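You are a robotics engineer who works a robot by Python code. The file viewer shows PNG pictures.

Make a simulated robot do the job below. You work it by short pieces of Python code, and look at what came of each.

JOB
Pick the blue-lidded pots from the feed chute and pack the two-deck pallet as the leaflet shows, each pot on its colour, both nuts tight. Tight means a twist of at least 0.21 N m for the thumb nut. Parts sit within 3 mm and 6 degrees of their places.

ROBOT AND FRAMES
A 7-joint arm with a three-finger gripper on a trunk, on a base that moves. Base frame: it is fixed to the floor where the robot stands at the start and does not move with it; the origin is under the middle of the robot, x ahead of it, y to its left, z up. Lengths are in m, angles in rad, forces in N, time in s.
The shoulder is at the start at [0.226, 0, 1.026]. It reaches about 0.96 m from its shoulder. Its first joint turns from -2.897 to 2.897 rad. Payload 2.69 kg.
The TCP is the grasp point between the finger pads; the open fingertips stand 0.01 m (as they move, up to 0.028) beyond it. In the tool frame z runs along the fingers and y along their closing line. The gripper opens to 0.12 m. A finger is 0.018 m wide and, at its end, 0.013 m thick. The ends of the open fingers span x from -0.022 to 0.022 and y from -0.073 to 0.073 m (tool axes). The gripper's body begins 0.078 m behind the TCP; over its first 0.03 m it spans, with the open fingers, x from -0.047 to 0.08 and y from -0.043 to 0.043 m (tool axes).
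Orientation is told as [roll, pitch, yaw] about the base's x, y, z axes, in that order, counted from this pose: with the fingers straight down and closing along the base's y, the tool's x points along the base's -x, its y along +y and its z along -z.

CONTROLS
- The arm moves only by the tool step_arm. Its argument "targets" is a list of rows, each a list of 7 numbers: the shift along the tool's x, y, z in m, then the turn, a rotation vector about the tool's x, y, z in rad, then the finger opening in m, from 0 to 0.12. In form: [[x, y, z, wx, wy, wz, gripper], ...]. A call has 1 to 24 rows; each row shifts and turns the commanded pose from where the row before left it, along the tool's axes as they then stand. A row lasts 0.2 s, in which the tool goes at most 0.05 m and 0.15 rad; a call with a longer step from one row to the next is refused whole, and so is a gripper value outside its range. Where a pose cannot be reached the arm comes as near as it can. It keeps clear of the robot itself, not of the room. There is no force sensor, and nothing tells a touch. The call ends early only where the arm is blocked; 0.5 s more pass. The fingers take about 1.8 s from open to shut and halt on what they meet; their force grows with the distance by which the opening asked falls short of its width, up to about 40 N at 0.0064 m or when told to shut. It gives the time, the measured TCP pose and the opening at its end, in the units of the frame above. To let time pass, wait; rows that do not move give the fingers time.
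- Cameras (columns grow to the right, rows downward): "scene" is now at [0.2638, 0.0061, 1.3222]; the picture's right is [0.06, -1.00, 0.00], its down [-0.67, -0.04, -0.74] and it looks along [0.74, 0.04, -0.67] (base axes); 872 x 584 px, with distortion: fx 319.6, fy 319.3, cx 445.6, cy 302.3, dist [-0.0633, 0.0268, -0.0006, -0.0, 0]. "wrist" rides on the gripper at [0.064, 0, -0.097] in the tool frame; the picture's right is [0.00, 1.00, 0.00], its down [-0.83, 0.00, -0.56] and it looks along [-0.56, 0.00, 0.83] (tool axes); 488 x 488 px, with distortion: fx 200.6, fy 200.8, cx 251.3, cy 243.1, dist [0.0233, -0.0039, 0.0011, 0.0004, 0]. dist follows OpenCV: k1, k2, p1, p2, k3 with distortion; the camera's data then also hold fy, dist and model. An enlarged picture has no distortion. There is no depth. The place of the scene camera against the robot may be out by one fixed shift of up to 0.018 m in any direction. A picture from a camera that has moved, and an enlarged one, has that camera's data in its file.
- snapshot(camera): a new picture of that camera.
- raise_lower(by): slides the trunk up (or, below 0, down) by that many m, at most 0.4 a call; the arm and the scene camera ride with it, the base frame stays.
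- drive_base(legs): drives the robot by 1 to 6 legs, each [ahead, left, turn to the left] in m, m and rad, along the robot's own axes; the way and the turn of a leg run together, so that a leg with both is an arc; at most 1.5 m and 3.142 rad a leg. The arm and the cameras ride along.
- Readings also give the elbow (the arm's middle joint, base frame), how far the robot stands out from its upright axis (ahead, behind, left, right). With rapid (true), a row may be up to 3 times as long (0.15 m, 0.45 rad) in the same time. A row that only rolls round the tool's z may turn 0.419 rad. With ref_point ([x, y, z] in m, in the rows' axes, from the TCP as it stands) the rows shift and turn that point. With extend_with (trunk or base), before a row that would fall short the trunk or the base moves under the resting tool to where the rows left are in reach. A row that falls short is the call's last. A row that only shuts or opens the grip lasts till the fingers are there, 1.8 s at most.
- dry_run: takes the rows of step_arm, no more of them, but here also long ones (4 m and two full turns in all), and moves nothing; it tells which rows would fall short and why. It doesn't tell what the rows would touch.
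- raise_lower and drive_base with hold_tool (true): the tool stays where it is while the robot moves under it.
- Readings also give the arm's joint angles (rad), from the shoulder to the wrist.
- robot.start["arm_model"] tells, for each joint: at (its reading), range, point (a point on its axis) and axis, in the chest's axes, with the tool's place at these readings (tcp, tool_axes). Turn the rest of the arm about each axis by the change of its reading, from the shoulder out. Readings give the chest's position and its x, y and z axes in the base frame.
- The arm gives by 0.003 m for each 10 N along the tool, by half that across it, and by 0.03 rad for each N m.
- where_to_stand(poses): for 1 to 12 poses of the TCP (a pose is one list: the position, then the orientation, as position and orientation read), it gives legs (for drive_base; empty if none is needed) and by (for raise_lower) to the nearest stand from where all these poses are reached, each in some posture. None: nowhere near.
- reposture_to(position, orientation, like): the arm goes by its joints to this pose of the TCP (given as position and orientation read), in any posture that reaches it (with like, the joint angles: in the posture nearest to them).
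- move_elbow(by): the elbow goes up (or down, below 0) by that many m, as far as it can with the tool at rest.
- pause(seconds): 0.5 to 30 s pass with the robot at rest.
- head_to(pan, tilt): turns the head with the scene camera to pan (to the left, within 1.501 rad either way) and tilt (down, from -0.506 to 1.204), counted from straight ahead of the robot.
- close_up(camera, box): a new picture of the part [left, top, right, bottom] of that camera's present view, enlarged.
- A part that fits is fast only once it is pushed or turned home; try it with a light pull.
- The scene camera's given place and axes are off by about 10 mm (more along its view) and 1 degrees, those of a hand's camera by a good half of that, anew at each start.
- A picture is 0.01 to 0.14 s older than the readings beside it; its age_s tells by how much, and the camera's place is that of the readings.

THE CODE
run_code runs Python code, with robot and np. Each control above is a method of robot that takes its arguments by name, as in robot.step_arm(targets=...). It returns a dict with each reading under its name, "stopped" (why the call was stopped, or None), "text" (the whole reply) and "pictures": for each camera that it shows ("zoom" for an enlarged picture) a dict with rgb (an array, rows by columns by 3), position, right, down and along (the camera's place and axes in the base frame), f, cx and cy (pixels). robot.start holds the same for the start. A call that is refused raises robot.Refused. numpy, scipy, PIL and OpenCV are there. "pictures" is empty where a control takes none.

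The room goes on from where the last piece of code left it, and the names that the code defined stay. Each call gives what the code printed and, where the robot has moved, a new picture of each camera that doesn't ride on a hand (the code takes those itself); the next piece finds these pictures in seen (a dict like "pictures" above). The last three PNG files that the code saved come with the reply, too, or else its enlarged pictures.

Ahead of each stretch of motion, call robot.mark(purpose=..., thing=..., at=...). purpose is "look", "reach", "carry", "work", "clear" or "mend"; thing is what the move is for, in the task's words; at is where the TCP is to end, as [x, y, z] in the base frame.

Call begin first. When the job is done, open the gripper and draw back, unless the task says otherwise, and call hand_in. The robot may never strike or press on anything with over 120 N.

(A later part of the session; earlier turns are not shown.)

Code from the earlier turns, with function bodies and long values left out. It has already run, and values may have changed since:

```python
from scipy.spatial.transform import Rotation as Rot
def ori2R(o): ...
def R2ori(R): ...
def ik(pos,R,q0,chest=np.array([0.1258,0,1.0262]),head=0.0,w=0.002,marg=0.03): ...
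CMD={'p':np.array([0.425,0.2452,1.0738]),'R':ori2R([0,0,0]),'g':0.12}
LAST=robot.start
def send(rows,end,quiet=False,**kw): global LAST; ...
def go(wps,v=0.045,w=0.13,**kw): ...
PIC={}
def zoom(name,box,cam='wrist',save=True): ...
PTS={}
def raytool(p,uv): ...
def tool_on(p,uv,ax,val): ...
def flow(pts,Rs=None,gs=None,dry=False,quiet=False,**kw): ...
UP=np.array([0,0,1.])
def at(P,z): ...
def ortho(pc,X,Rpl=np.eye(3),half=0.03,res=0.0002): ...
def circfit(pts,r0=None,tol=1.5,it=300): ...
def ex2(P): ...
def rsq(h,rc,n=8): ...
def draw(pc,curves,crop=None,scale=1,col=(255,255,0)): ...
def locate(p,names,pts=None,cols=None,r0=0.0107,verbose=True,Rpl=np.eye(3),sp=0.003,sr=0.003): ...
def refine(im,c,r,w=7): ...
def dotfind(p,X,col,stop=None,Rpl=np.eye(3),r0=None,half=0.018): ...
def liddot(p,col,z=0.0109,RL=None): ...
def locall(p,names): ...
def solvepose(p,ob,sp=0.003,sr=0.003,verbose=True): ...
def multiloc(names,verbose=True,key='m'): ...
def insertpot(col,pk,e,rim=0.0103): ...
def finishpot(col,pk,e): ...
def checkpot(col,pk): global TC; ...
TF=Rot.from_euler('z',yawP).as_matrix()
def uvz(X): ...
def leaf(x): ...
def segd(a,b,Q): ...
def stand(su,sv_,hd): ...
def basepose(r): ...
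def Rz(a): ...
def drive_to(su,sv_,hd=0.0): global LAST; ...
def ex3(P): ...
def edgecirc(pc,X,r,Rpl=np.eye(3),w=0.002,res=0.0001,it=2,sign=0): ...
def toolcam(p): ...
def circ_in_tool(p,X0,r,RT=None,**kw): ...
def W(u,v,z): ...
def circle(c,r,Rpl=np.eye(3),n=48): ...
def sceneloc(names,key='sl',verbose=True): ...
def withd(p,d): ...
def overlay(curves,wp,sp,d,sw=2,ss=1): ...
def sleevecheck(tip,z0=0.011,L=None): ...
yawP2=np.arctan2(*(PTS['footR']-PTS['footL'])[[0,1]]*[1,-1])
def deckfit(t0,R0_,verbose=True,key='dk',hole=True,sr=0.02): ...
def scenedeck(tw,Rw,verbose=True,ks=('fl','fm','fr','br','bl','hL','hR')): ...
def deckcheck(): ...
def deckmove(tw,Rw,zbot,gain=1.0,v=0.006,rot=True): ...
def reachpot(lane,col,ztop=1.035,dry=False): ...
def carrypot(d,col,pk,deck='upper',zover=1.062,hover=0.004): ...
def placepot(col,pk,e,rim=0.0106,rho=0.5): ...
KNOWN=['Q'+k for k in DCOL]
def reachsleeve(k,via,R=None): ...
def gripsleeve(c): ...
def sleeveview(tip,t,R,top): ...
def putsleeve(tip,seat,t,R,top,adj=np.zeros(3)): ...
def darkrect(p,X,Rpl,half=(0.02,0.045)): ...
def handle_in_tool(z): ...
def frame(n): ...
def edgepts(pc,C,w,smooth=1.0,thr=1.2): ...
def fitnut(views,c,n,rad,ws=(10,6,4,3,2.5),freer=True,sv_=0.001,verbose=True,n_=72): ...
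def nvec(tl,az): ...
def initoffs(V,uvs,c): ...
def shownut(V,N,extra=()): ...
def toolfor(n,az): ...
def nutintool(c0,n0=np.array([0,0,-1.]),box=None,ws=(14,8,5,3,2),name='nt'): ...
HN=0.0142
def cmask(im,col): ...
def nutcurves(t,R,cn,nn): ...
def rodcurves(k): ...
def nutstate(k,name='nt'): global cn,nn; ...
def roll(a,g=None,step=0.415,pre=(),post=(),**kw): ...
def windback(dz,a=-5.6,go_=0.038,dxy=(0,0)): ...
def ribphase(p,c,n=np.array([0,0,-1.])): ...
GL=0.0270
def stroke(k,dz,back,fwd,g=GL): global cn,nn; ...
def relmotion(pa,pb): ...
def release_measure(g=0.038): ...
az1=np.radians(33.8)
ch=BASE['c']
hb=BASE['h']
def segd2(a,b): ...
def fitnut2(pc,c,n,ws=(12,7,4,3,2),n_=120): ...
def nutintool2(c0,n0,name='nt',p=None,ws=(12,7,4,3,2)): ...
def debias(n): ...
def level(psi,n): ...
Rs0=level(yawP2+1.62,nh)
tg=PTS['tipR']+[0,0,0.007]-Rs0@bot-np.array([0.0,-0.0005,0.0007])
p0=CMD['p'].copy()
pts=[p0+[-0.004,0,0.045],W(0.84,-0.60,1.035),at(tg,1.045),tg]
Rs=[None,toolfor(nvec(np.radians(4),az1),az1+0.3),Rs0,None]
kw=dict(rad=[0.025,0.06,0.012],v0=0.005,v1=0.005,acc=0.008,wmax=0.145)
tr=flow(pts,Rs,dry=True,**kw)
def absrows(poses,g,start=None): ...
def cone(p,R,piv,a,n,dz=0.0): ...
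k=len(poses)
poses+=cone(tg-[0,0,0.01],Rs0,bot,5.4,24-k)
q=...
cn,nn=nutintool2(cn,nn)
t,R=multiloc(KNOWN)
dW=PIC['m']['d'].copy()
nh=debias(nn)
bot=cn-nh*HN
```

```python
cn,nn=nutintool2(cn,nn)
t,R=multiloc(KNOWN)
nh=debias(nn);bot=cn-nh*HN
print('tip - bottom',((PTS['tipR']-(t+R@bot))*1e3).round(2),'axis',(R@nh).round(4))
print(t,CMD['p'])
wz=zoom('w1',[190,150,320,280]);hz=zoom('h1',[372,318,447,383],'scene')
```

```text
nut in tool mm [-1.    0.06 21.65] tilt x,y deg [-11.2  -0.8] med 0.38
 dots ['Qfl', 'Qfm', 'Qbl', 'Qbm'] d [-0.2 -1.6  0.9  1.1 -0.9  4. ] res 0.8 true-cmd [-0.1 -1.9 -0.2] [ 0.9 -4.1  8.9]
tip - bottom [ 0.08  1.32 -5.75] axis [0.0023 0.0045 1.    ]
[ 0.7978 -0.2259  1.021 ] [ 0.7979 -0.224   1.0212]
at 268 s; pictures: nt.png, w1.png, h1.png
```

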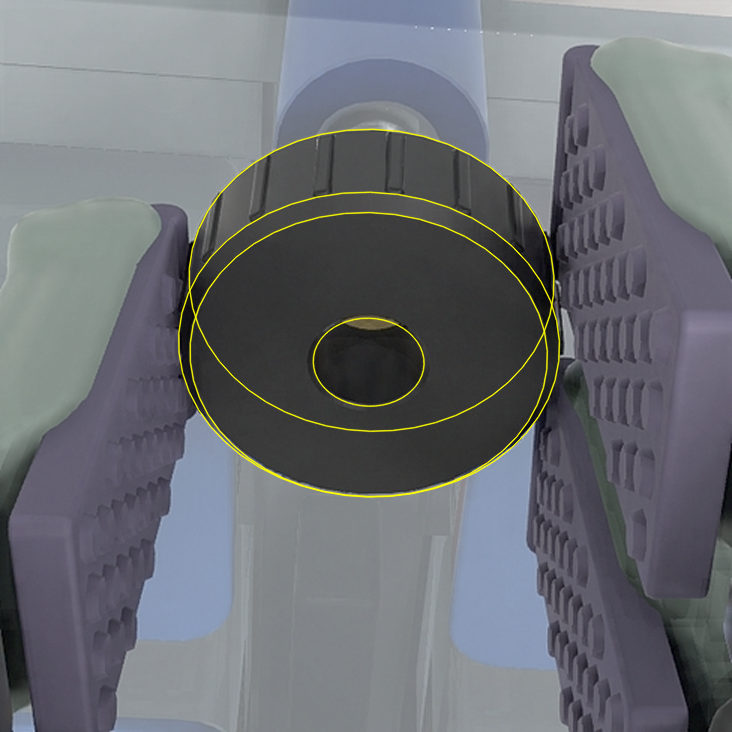

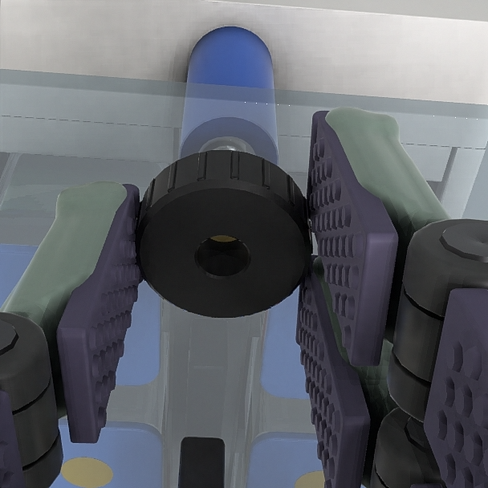

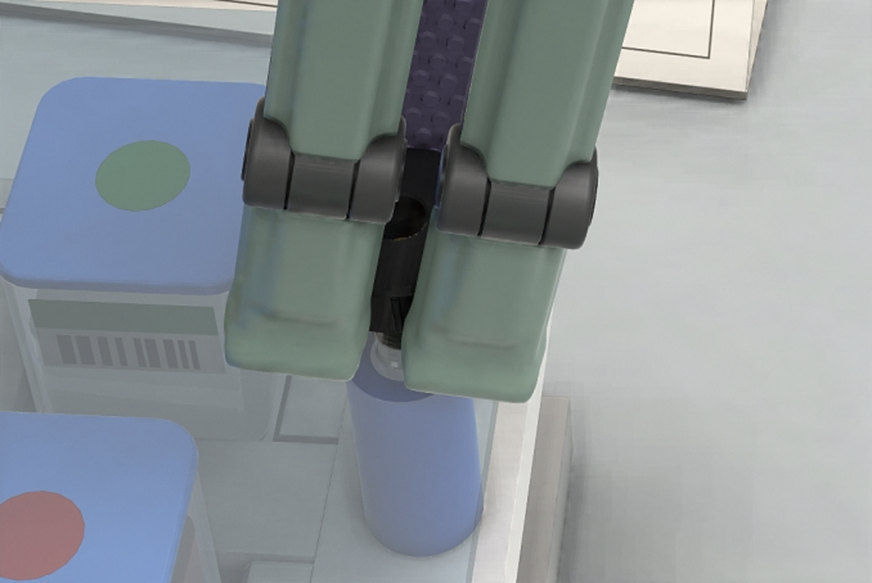

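```python
p0=CMD['p'].copy();R0=CMD['R'].copy()
robot.mark(purpose='carry',thing='second thumb nut onto the right rod',at=[float(x) for x in p0+[-0.0006,0.0008,-0.0095]])
poses=[(p0+np.array(d),R0) for d in [[-0.0006,0.0008,-0.003],[-0.0006,0.0008,-0.0055],[-0.0006,0.0008,-0.0075],[-0.0006,0.0008,-0.0095]]]
send(absrows(poses,0.0255),(poses[-1][0],R0,0.0255))
cn,nn=nutintool2(cn,nn)
t,R=multiloc(KNOWN)
nh=debias(nn);bot=cn-nh*HN
print('top - tip',((t+R@cn-PTS['tipR'])*1e3).round(2),'bottom - tip',((t+R@bot-PTS['tipR'])*1e3).round(2),'axis',(R@nh).round(4))
hz=zoom('h1',[372,318,447,383],'scene')
```

```text
t 268.9 stop None pos [ 0.7984 -0.2226  1.0131] ori [-0.009, -0.202, 1.902] open 0.0297 
  meas-cmd mm [1.1 0.6 1.4] mrad [ 185.9 -145.5 1893.7] fk-cmd [0.1 1.4 0.8] [0.5 0.3 3.4] 
  q [-1.307, 2.012, 1.091, 2.213, -2.107, -1.827, -2.655] elbow [0.5329, -0.0431, 1.1936]
 nut in tool mm [-0.91  0.12 21.71] tilt x,y deg [-10.5  -0.4] med 0.3
 dots [] d [0. 0. 0. 0. 0. 0.] res None true-cmd [-13.8 -36.4  -0.6] [ 50.8 -39.8 514.8]
top - tip [-16.16 -35.33  10.17] bottom - tip [-15.92 -34.41  -4.  ] axis [-0.0172 -0.0644  0.9978]
at 269 s; pictures: scene, nt.png, h1.png
```

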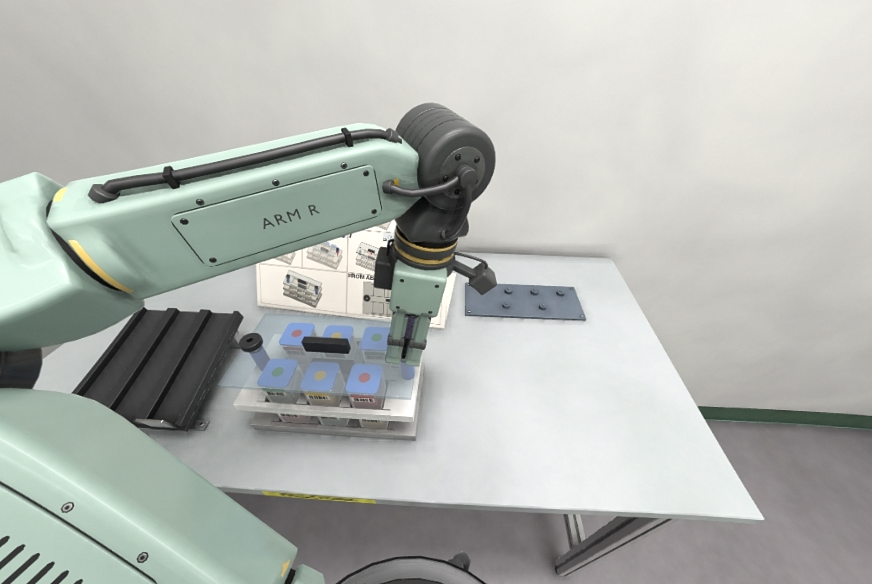

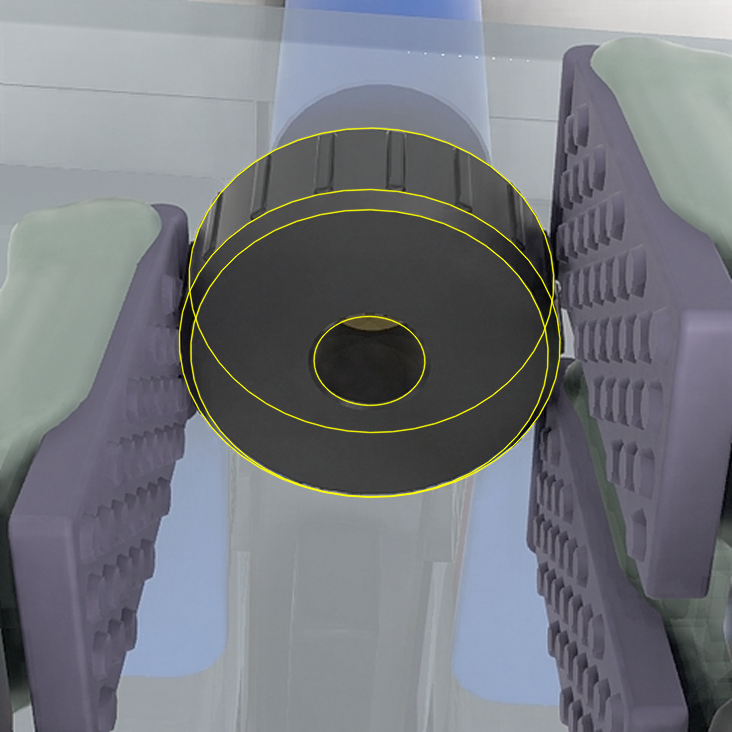

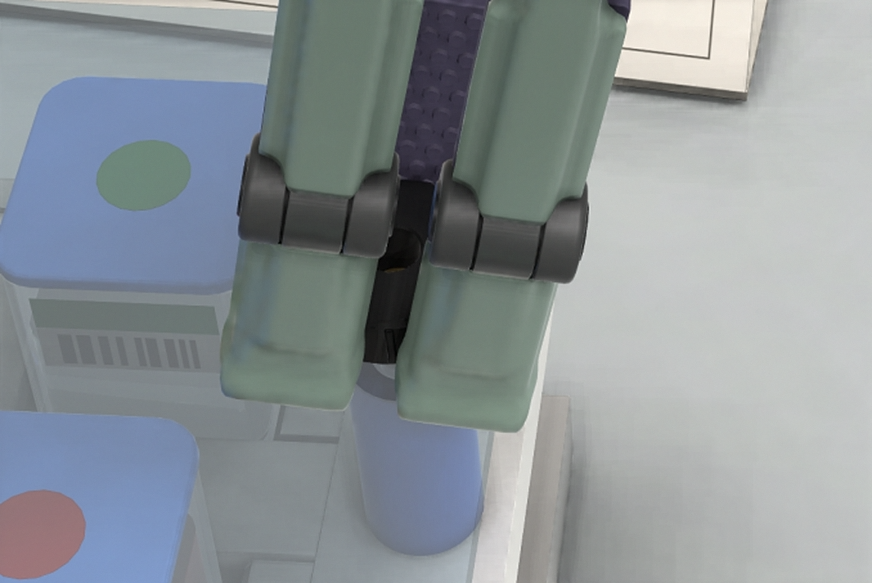

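```python
R0=np.diag([-1.,1.,-1.])
print(ori2R(LAST['orientation']),CMD['R'])
t,R=multiloc(KNOWN)
cn,nn=nutintool2(cn,nn)
nh=debias(nn);bot=cn-nh*HN
print('top - tip',((t+R@cn-PTS['tipR'])*1e3).round(2),'bottom - tip',((t+R@bot-PTS['tipR'])*1e3).round(2),'axis',(R@nh).round(4))
```

```text
[[ 0.3186 -0.9462 -0.0567]
 [-0.9264 -0.3235  0.1926]
 [-0.2006 -0.0088 -0.9796]] [[ 0.316  -0.9469 -0.0588]
 [-0.9272 -0.3214  0.1921]
 [-0.2009 -0.0062 -0.9796]]
 dots ['Qfl', 'Qfm', 'Qbl', 'Qbm'] d [-0.9 -1.8  1.   1.2 -1.2  3.6] res 0.7 true-cmd [-0.  -1.1  1.8] [ 1.9 -2.5  7.3]
 nut in tool mm [-0.91  0.13 21.72] tilt x,y deg [-10.5  -0.4] med 0.29
top - tip [-0.67  0.2  12.42] bottom - tip [-0.69  0.35 -1.77] axis [ 0.0017 -0.0111  0.9999]
at 269 s; pictures: nt.png
```

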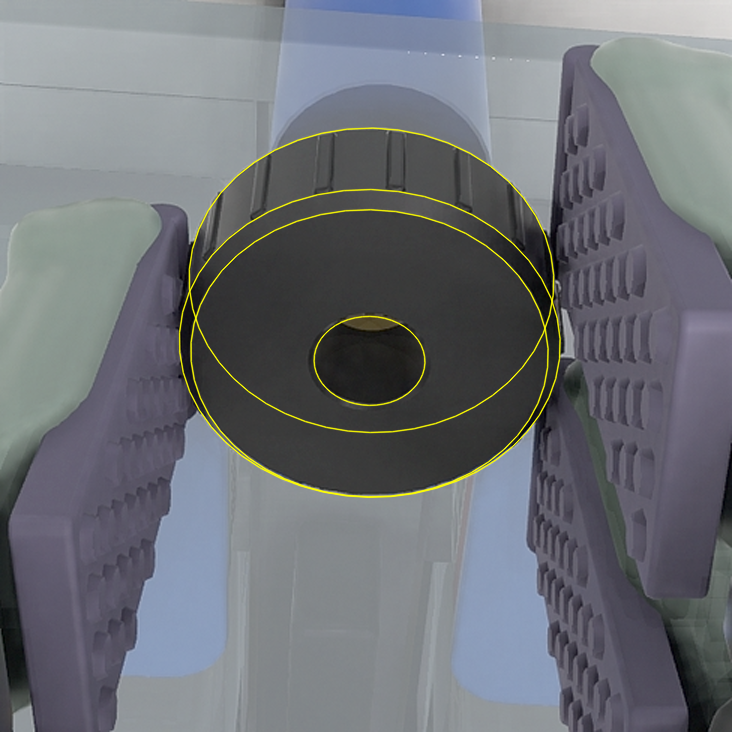

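```python
nh=debias(nn);bot=cn-nh*HN
poses=cone(CMD['p'],CMD['R'],bot,5.35,36,dz=-0.001)
robot.mark(purpose='work',thing='screw the second thumb nut onto the right rod',at=[float(x) for x in poses[-1][0]])
rA=absrows(poses[:18],0.0255)
print(np.abs(np.array(rA)).max(0), max(np.linalg.norm(r[3:6]) for r in rA))
d=robot.dry_run(targets=rA);print(d['text'])
send(rA,(poses[17][0],poses[17][1],0.0255))
cn,nn=nutintool2(cn,nn)
t,R=multiloc(KNOWN)
nh2=debias(nn);bot2=cn-nh2*HN
print('top - tip',((t+R@cn-PTS['tipR'])*1e3).round(2),'bottom - tip',((t+R@bot2-PTS['tipR'])*1e3).round(2),'axis',(R@nh2).round(4))
hz=zoom('h1',[372,318,447,383],'scene')
```

```text
[0.0001 0.0008 0.     0.0298 0.0009 0.1456 0.0255] 0.14861111111111144
every row is in reach
t 272.9 stop None pos [ 0.7925 -0.2152  1.0126] ori [-0.006, -0.212, -0.774] open 0.0297 
  meas-cmd mm [ 0.8 -0.9  1.4] mrad [-6.6 -7.2  1.8] fk-cmd [ 1.4 -2.5  1.9] [-8.4 -6.8  2. ] 
  q [-1.457, 1.698, 0.955, 2.243, -2.117, -1.738, 0.11] elbow [0.4796, -0.0051, 1.0937]
 nut in tool mm [-1.15  0.14 21.52] tilt x,y deg [-10.7  -0.2] med 0.36
 dots ['Qfr', 'Qbm', 'Qbr'] d [-1.5 -0.1  1.4 -0.7  0.   2.4] res 0.5 true-cmd [ 0.1 -1.8  2.2] [-8.2 -6.9  6.4]
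top - tip [-0.37 -0.53 12.62] bottom - tip [-0.23 -0.72 -1.58] axis [-0.0094  0.0132  0.9999]
at 273 s; pictures: scene, nt.png, h1.png
```

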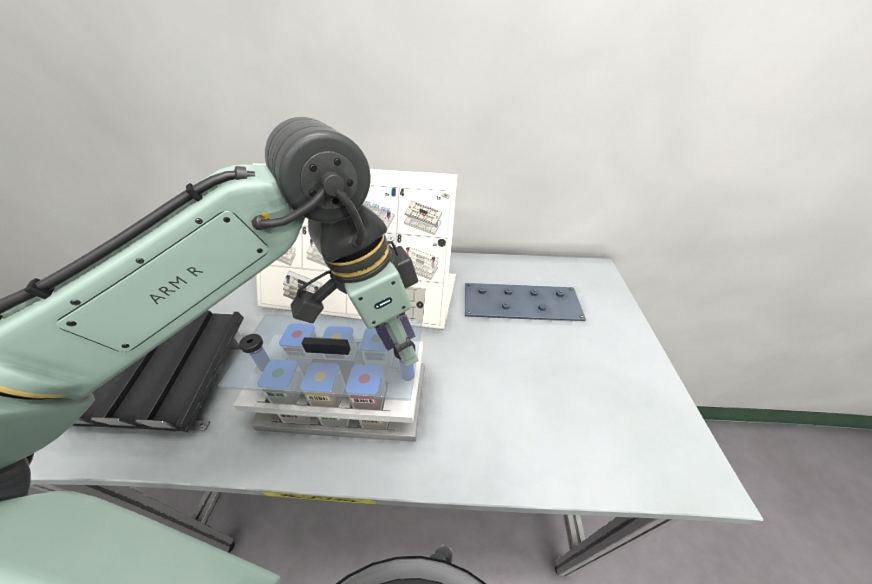

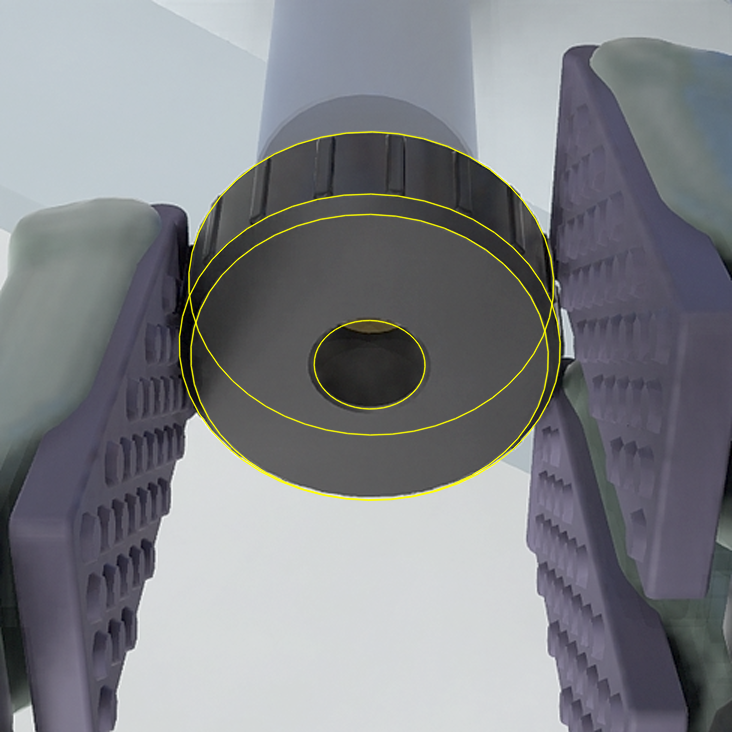

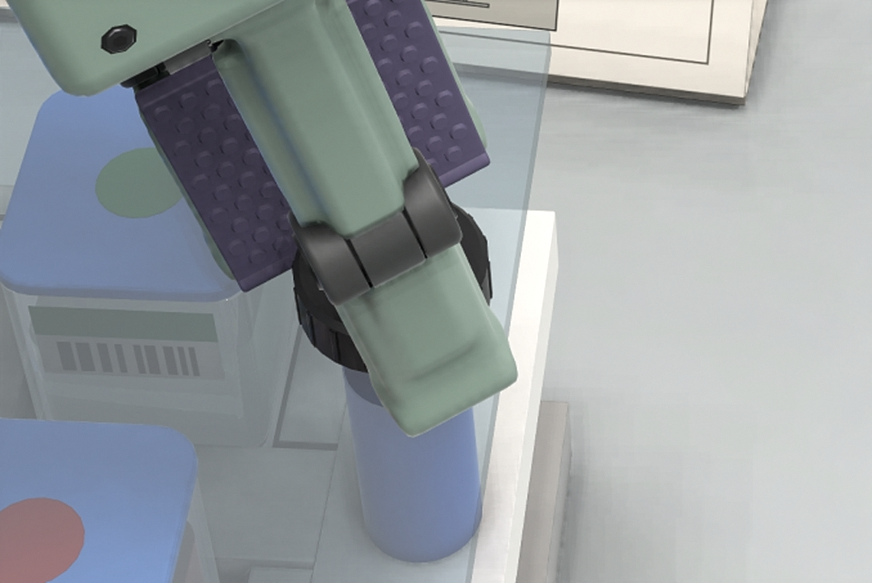

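```python
rB=absrows(poses[18:],0.0255)
d=robot.dry_run(targets=rB);print(d['text'])
send(rB,(poses[-1][0],poses[-1][1],0.0255))
cn,nn=nutintool2(cn,nn)
t,R=multiloc(KNOWN)
nh2=debias(nn);bot2=cn-nh2*HN
print('top - tip',((t+R@cn-PTS['tipR'])*1e3).round(2),'bottom - tip',((t+R@bot2-PTS['tipR'])*1e3).round(2),'axis',(R@nh2).round(4))
hz=zoom('h1',[372,318,447,383],'scene')
```

```text
every row is in reach
t 276.9 stop None pos [ 0.8014 -0.2218  1.0121] ori [-0.006, -0.206, 2.831] open 0.0297 
  meas-cmd mm [ 0.7 -2.1  1.4] mrad [ 0.9  3.7 -1.4] fk-cmd [-0.9 -0.1  1.1] [1.  4.4 0. ] 
  q [-1.208, 1.876, 1.11, 2.094, -2.164, -1.979, 2.681] elbow [0.5678, -0.0274, 1.1456]
 nut in tool mm [-1.23  0.17 21.43] tilt x,y deg [-10.7  -0.2] med 0.41
 dots ['Qfl', 'Qbl', 'Qbm', 'Qbr'] d [-0.3 -0.9  0.9  2.6 -0.  11.8] res 1.0 true-cmd [ 0.1 -1.7  1.5] [ 4.2  3.7 12.4]
top - tip [-0.81 -0.24 11.48] bottom - tip [-0.92 -0.13 -2.71] axis [ 0.0081 -0.0077  0.9999]
at 277 s; pictures: scene, nt.png, h1.png
```

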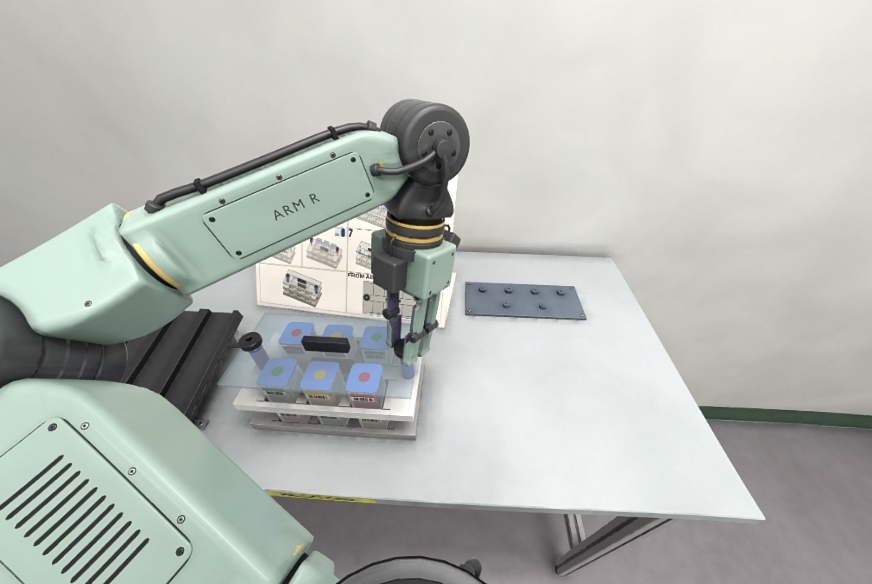

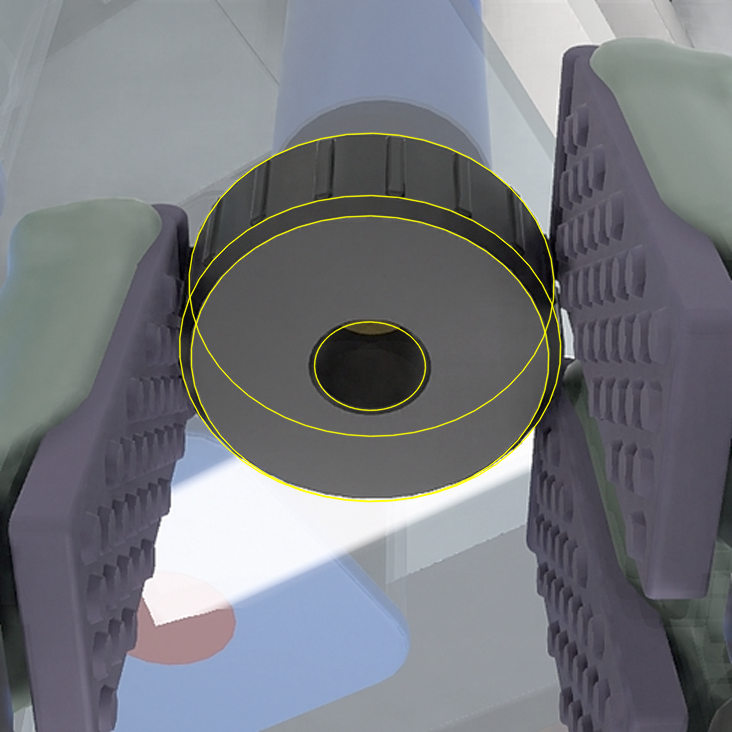

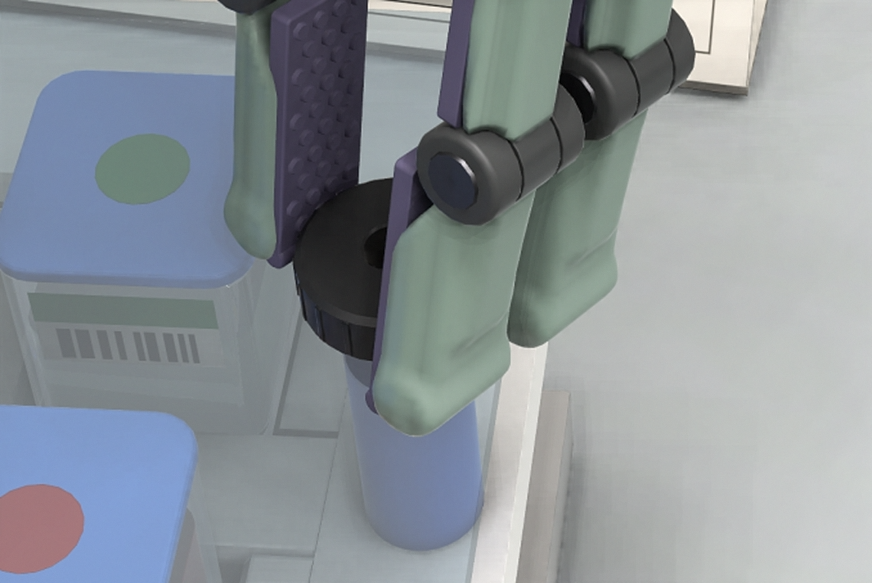

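```python
pA=CMD['p'].copy();RA=CMD['R'].copy()
robot.mark(purpose='work',thing='light pull to check the second thumb nut has caught the thread',at=[float(x) for x in pA+[0,0,0.004]])
ps=[(pA+[0,0,0.002],RA),(pA+[0,0,0.004],RA)]
send(absrows(ps,0.0255),(ps[-1][0],RA,0.0255))
cn,nn=nutintool2(cn,nn)
t,R=multiloc(KNOWN)
nh2=debias(nn);bot2=cn-nh2*HN
print('top - tip',((t+R@cn-PTS['tipR'])*1e3).round(2),'bottom - tip',((t+R@bot2-PTS['tipR'])*1e3).round(2),'axis',(R@nh2).round(4))
hz=zoom('h2',[372,318,447,383],'scene')
```

```text
t 277.5 stop None pos [ 0.8015 -0.2218  1.0121] ori [-0.004, -0.204, 2.829] open 0.0297 
  meas-cmd mm [ 0.8 -2.1 -2.6] mrad [-1.6  2.4 -3. ] fk-cmd [-0.9  0.3 -2.9] [-0.3  3.9 -1.2] 
  q [-1.21, 1.874, 1.107, 2.094, -2.164, -1.981, 2.683] elbow [0.5678, -0.0274, 1.1456]
 nut in tool mm [-1.21  0.17 21.42] tilt x,y deg [-10.6  -0.4] med 0.4
 dots ['Qfl', 'Qbl', 'Qbm', 'Qbr'] d [-0.  -0.6  0.6  2.9 -2.1  3.4] res 1.0 true-cmd [ 0.1 -1.7 -2.4] [2.8 0.9 2.6]
top - tip [-0.67 -0.17 11.56] bottom - tip [-0.8  -0.1  -2.64] axis [ 0.0088 -0.005   0.9999]
at 278 s; pictures: scene, nt.png, h2.png
```

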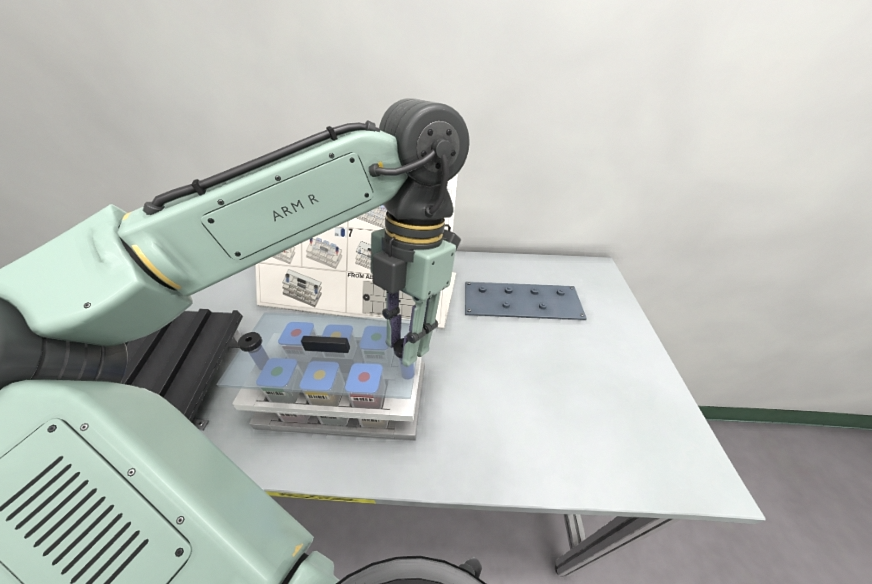

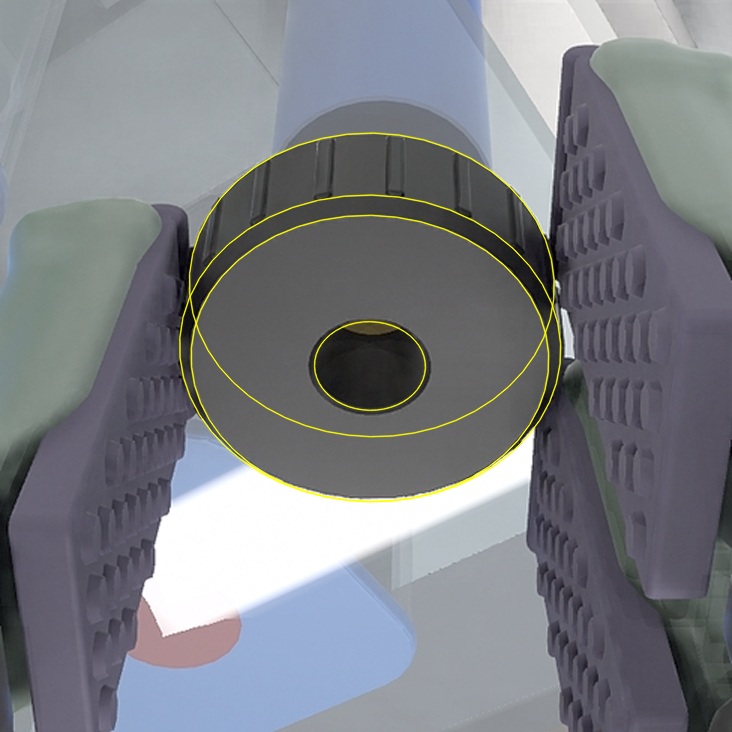

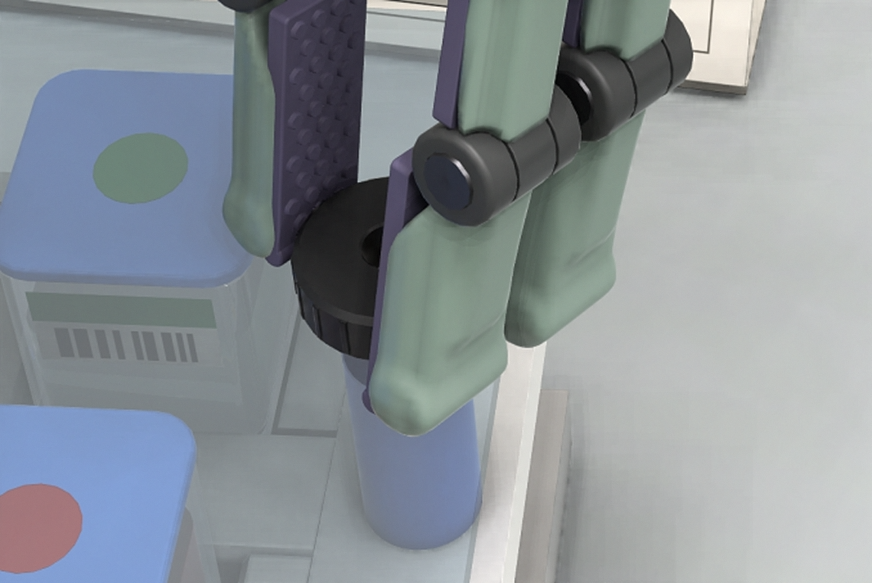

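```python
Xn=t+R@cn
zc=RA[:,2];ax=np.cross(zc,[0,0,-1.]);ang=np.arcsin(np.linalg.norm(ax));ax/=np.linalg.norm(ax)
Rv=Rot.from_rotvec(ax*ang).as_matrix()@RA;Rh=Rot.from_rotvec(ax*ang/2).as_matrix()@RA
pv=Xn-np.array([0,-0.0016,-0.0002])+[0,0,0.0175]
p1=pA+[0,0,0.0015]
robot.mark(purpose='work',thing='run the second thumb nut down the right rod',at=[float(x) for x in pv])
rows=absrows([(p1,RA)],0.0255)+[[0,0,0,0,0,0,0.038]]+absrows([((p1+pv)/2,Rh),(pv,Rv)],0.038,start=(p1,RA))
n=14;rows+=[[0,0,0,0,0,-5.42/n,0.038]]*n
print(pv,Rv.round(3));print(robot.dry_run(targets=rows)['text'])
send(rows,(pv,Rv@Rz(-5.42),0.038))
cn,nn=nutintool(np.array([0,0,0.0175]),name='nb');r0=ribphase(PIC['nb'],cn)
t,R=multiloc(KNOWN);print('top - tip',((t+R@cn-PTS['tipR'])*1e3).round(2),r0)
```

```text
[ 0.7956 -0.2181  1.0093] [[ 0.952 -0.305  0.   ]
 [-0.305 -0.952 -0.   ]
 [ 0.     0.    -1.   ]]
every row is in reach
t 281.9 stop None pos [ 0.7977 -0.2185  1.0096] ori [-0.001, 0.0, 1.976] open 0.0382 
  meas-cmd mm [ 2.1 -0.4  0.3] mrad [ 0.4 -0.9  7.4] fk-cmd [ 1.3  0.5 -0.4] [ 1.7 -1.2  7.1] 
  q [-1.443, 1.977, 1.084, 2.203, -2.183, -1.684, -2.602] elbow [0.4904, -0.0331, 1.1898]
 nut in tool mm [ 2.07 -0.07 16.31] tilt x,y deg [-2.1 -0.3]
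 dots ['Qfl', 'Qfm', 'Qbl', 'Qbm'] d [-1.3 -0.7  2.   2.7 -1.2 -1. ] res 0.9 true-cmd [ 0.4 -1.1  1.9] [ 3.6 -2.8  7.5]
top - tip [ 0.63 -1.49 14.87] -0.8236488255902197
at 282 s; pictures: scene, nb.png
```

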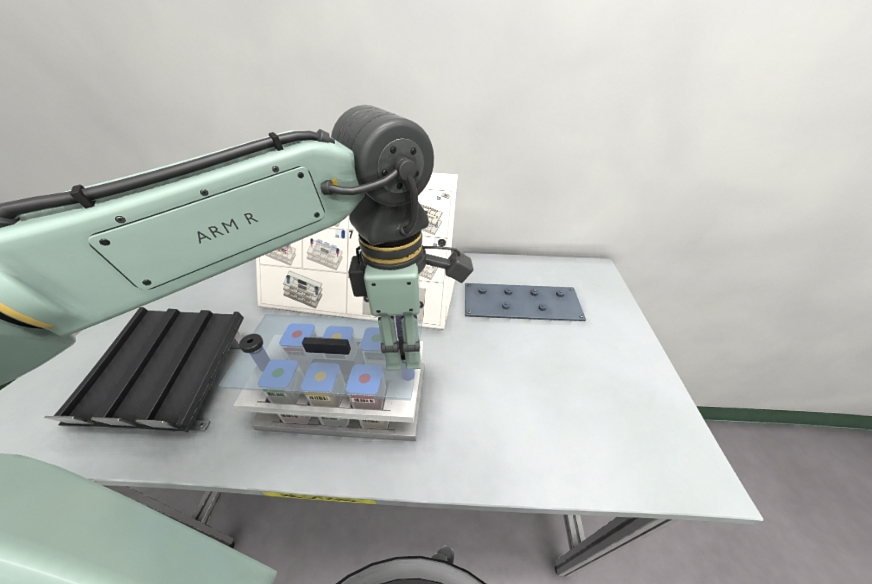

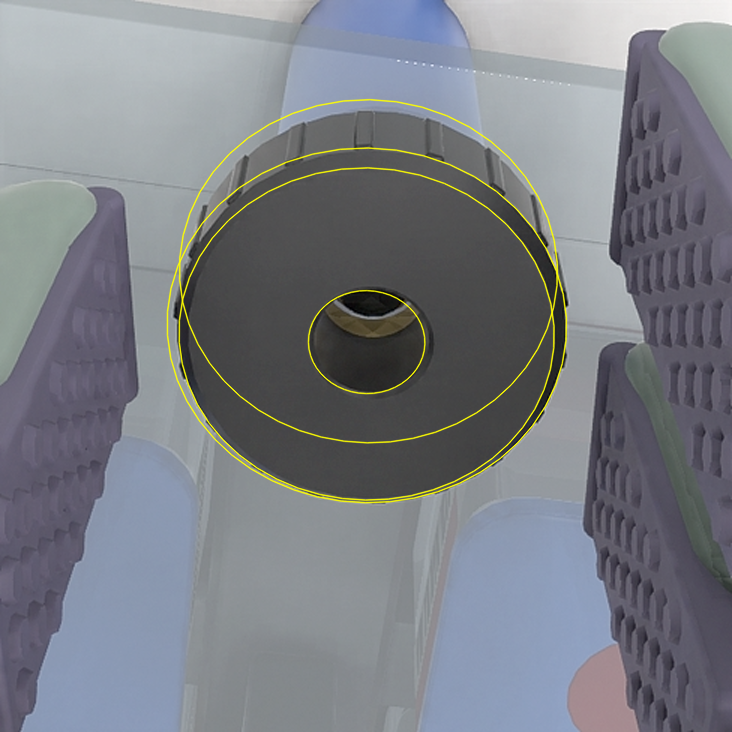

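```python
c0=R.T@(Xn-t);print(c0*1e3)
c1,n1=nutintool(c0,name='nb',ws=(8,5,3,2))
print('top - tip',((t+R@c1-PTS['tipR'])*1e3).round(2))
c2,n2=nutintool2(c0,np.array([0,0,-1.]),name='nt')
print('top - tip',((t+R@c2-PTS['tipR'])*1e3).round(2))
hz=zoom('h2',[372,318,447,383],'scene')
```

```text
[ 0.3539  0.6275 19.6204]
 nut in tool mm [ 0.72  0.28 19.18] tilt x,y deg [ 0.2 -0.1]
top - tip [-0.2  -0.38 12.  ]
 nut in tool mm [ 0.53  0.29 19.51] tilt x,y deg [ 0.7 -0. ] med 0.3
top - tip [-0.29 -0.21 11.67]
at 282 s; pictures: nb.png, nt.png, h2.png
```

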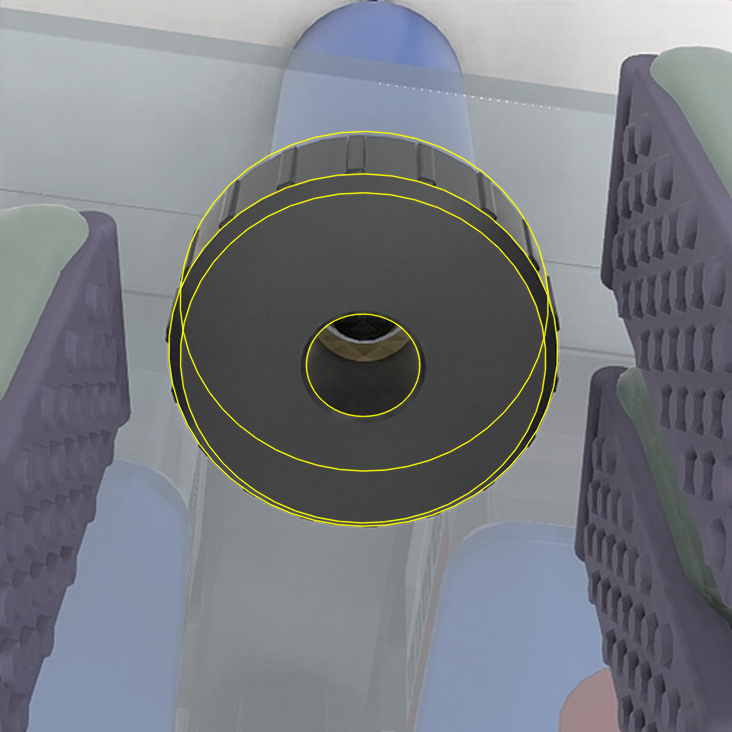

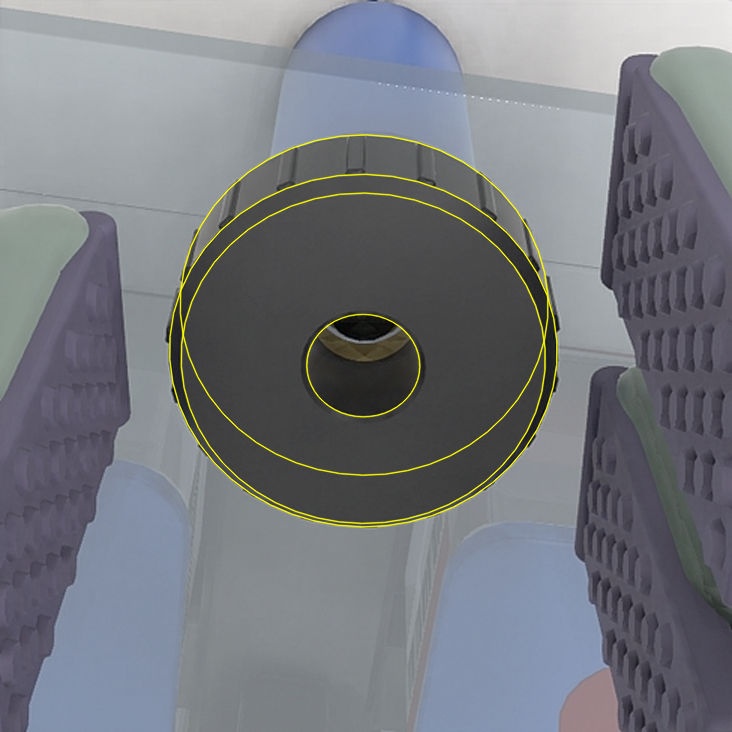

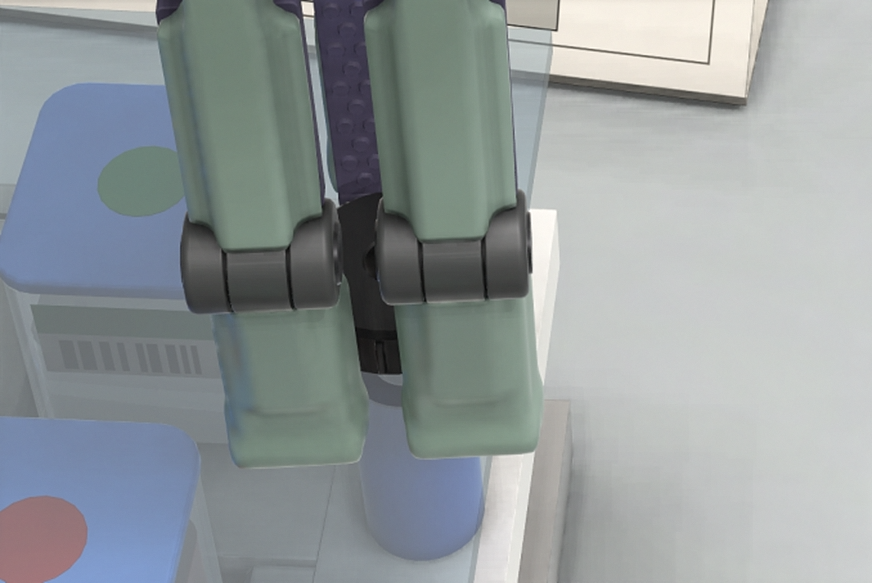

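```python
DN=np.array([0,0,-1.])
def state2(c0,name='nt'):
    global cn,nn
    t,R=multiloc(KNOWN)
    cn,nn=nutintool2(c0,DN,name=name,ws=(10,6,4,3,2));X=t+R@cn;rp=ribphase(PIC[name],cn)
    print(' top - tip',((X-PTS['tipR'])*1e3).round(2),'rib',round(rp,1),'q7',LAST['joint angles'][6],'yaw lag',(Rot.from_matrix(R@CMD['R'].T).as_rotvec()*1e3).round(1))
    return X,rp
r0=ribphase(PIC['nt'],c2);print('rib0',r0)
d=CMD['R'].T@np.array([0,0,-0.0018]);n=13
rows=[[*map(float,d),0,0,0,0.038],[0,0,0,0,0,0,GL]]+[[0,0,0,0,0,5.35/n,GL]]*n
send(rows,(CMD['p']+[0,0,-0.0018],CMD['R']@Rz(5.35),GL))
X,r1=state2(np.array([0.0003,0.0002,0.0178]))
```

```text
rib0 -2.3907170471864294
t 285.7 stop None pos [ 0.7957 -0.2192  1.0084] ori [0.006, 0.004, 2.894] open 0.0295 
  meas-cmd mm [ 0.1 -1.1  0.9] mrad [-6.8 -2.4 -7.8] fk-cmd [ 0.6 -0.9  1.1] [-6.   0.4 -5.4] 
  q [-1.358, 1.826, 1.03, 2.204, -2.117, -1.822, 2.669] elbow [0.5172, -0.0149, 1.1351]
 dots ['Qfl', 'Qfr', 'Qbl', 'Qbm', 'Qbr'] d [-0.5 -1.1  1.3  0.4 -0.7  5.4] res 1.1 true-cmd [ 0.1 -1.5  1.7] [-5.9 -1.9  0.5]
 nut in tool mm [ 0.05  0.24 18.31] tilt x,y deg [0.7 0.5] med 0.28
 top - tip [-0.51 -0.41 10.88] rib -5.7 q7 2.669 yaw lag [-5.9 -1.9  0.5]
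at 286 s; pictures: scene, nt.png
```

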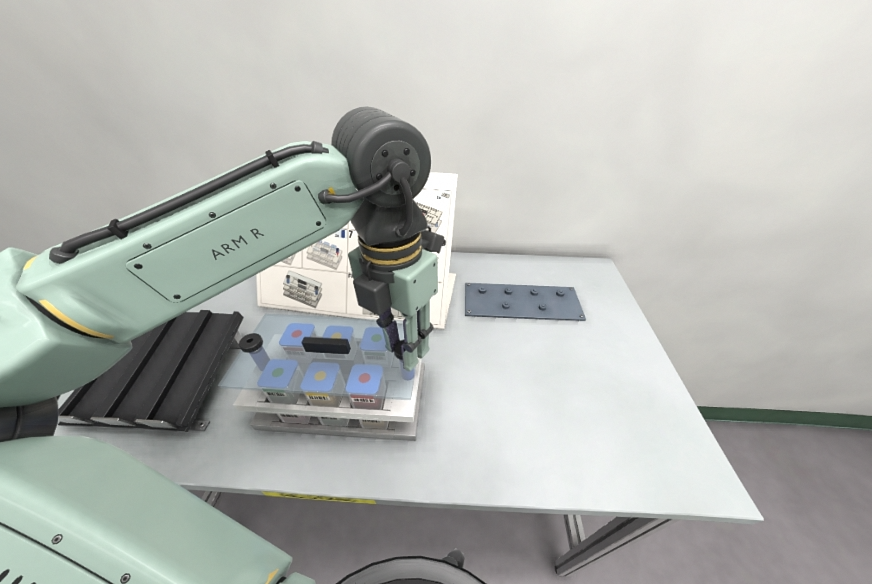

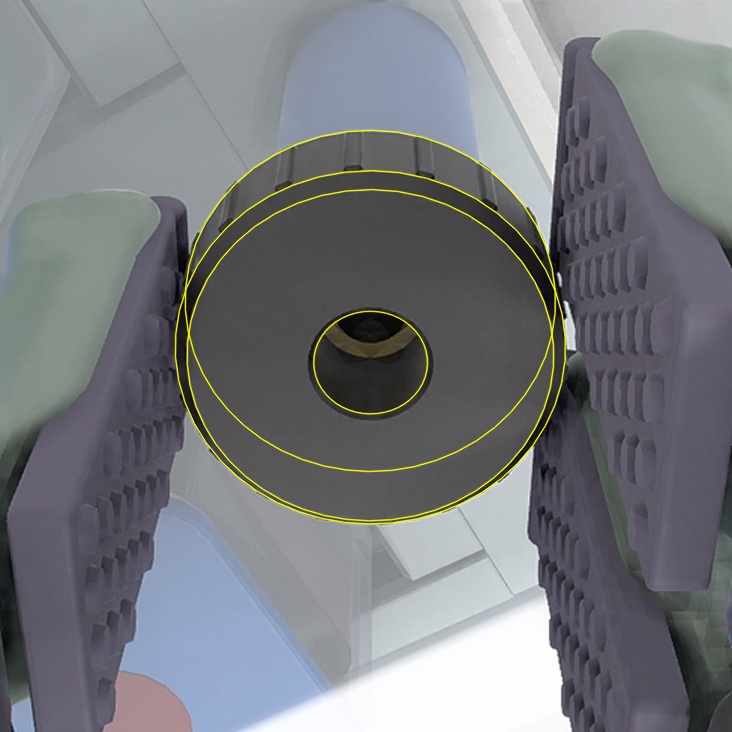

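```python
def stroke2(dz,back,fwd,g=GL):
    windback(dz,-back)
    Xb,ra=state2(np.array([0.0,0.0,0.0178]),name='nb')
    assert np.hypot(cn[0],cn[1])<0.0028 and 0.0145<cn[2]<0.021
    roll(fwd,g,pre=[g],quiet=True)
    Xa,rb=state2(cn.copy())
    return (Xa-PTS['tipR'])[2],(rb-ra+10)%20-10
print(stroke2(-0.0012,5.5,5.5))
print(stroke2(-0.0011,5.5,5.5))
```

```text
dots ['Qfl', 'Qfm', 'Qfr', 'Qbl'] d [ 0.1 -1.   0.  -0.6 -2.  -6.7] res 1.1 true-cmd [ 0.5 -1.1  2.3] [ 3.1 -1.4 -1.4]
 nut in tool mm [ 0.19  0.59 17.96] tilt x,y deg [ 0.6 -0. ] med 0.28
 top - tip [-0.51 -0.07 10.65] rib 9.9 q7 -2.744 yaw lag [ 3.1 -1.4 -1.4]
 dots ['Qfl', 'Qfr', 'Qbl', 'Qbm', 'Qbr'] d [-0.4 -1.2  1.1  0.9 -1.5  1.8] res 1.2 true-cmd [ 0.1 -1.5  1.8] [-1.3  0.3  0.6]
 nut in tool mm [ 0.18  0.27 18.18] tilt x,y deg [0.6 0.2] med 0.29
 top - tip [-0.43 -0.39  9.83] rib 9.1 q7 2.66 yaw lag [-1.3  0.3  0.6]
(np.float64(0.009834770833376805), np.float64(-0.8040868758454209))
 dots ['Qfl', 'Qfm', 'Qfr', 'Qbl'] d [-0.9 -0.5  0.1  0.5 -1.5 -1.4] res 0.9 true-cmd [ 0.2 -0.3  1.8] [ 1.4 -3.3  6.6]
 nut in tool mm [ 0.98  0.12 16.05] tilt x,y deg [-2.8 -6.9] med 0.41
 top - tip [ 0.03  0.26 10.93] rib 8.4 q7 -2.759 yaw lag [ 1.4 -3.3  6.6]
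 dots ['Qfl', 'Qfr', 'Qbl', 'Qbm', 'Qbr'] d [-0.1 -0.5  0.8 -2.   0.7 10. ] res 1.3 true-cmd [ 0.2 -1.6  1.5] [-2.1  0.6  9.9]
 nut in tool mm [-0.11  0.32 17.97] tilt x,y deg [0.6 0.3] med 0.29
 top - tip [-0.62 -0.45  8.72] rib 1.2 q7 2.641 yaw lag [-2.1  0.6  9.9]
(np.float64(0.008722578879568066), np.float64(-7.183243279183125))
at 301 s; pictures: scene, nb.png, nt.png
```

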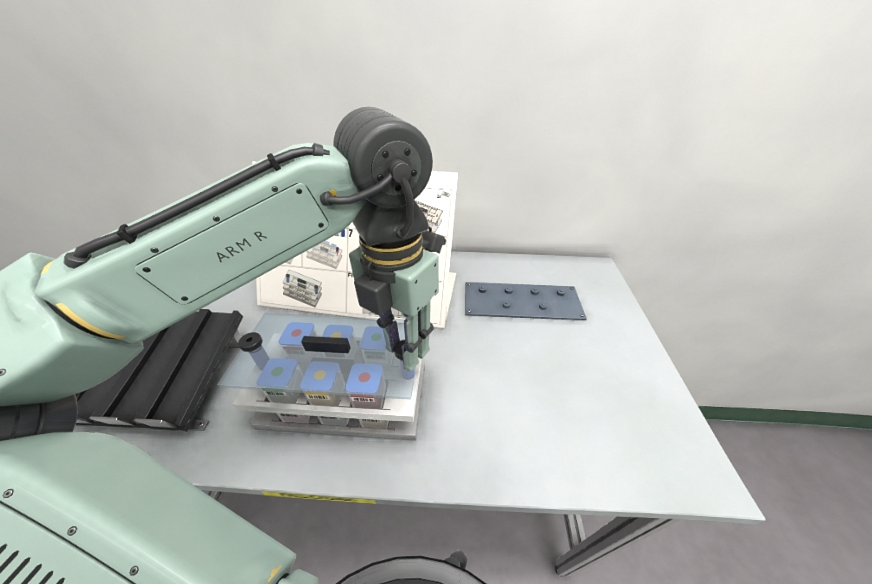

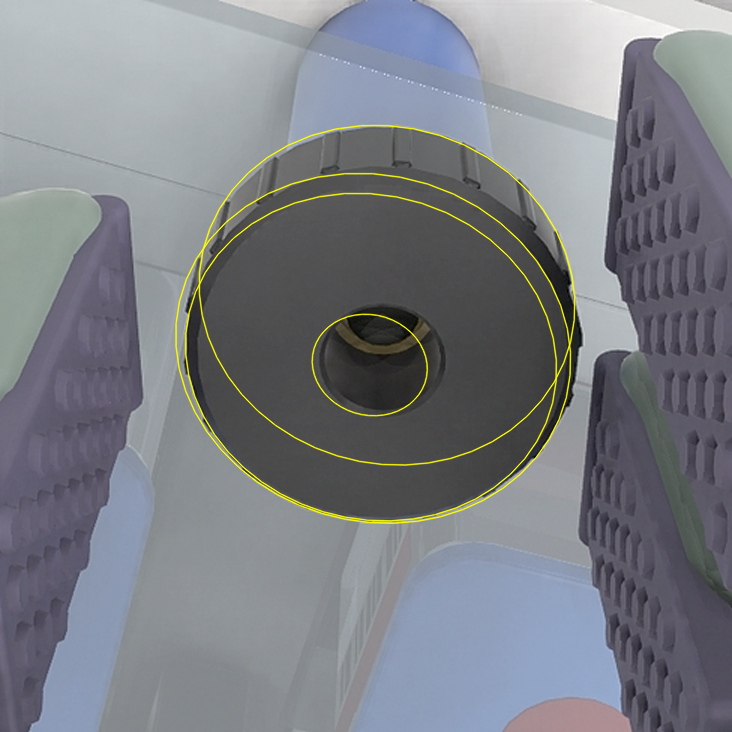

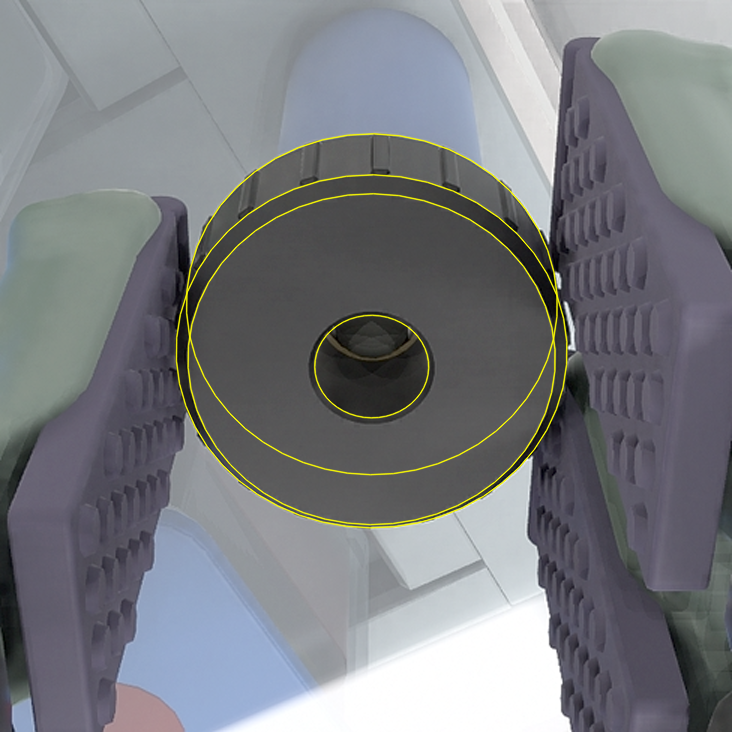

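```python
windback(-0.0009,-5.45)
Xb,ra=state2(np.array([0.0002,0.0006,0.0172]),name='nb')
```

```text
dots ['Qfl', 'Qfm', 'Qfr', 'Qbl', 'Qbm'] d [-0.9 -0.9  0.4  1.9 -2.2  1.5] res 0.8 true-cmd [-0.3 -0.6  1.8] [ 1.3 -5.1  2.8]
 nut in tool mm [ 0.96  0.36 17.65] tilt x,y deg [0.9 0. ] med 0.32
 top - tip [-0.76 -0.15  8.38] rib -5.7 q7 -2.688 yaw lag [ 1.3 -5.1  2.8]
at 305 s; pictures: scene, nb.png
```

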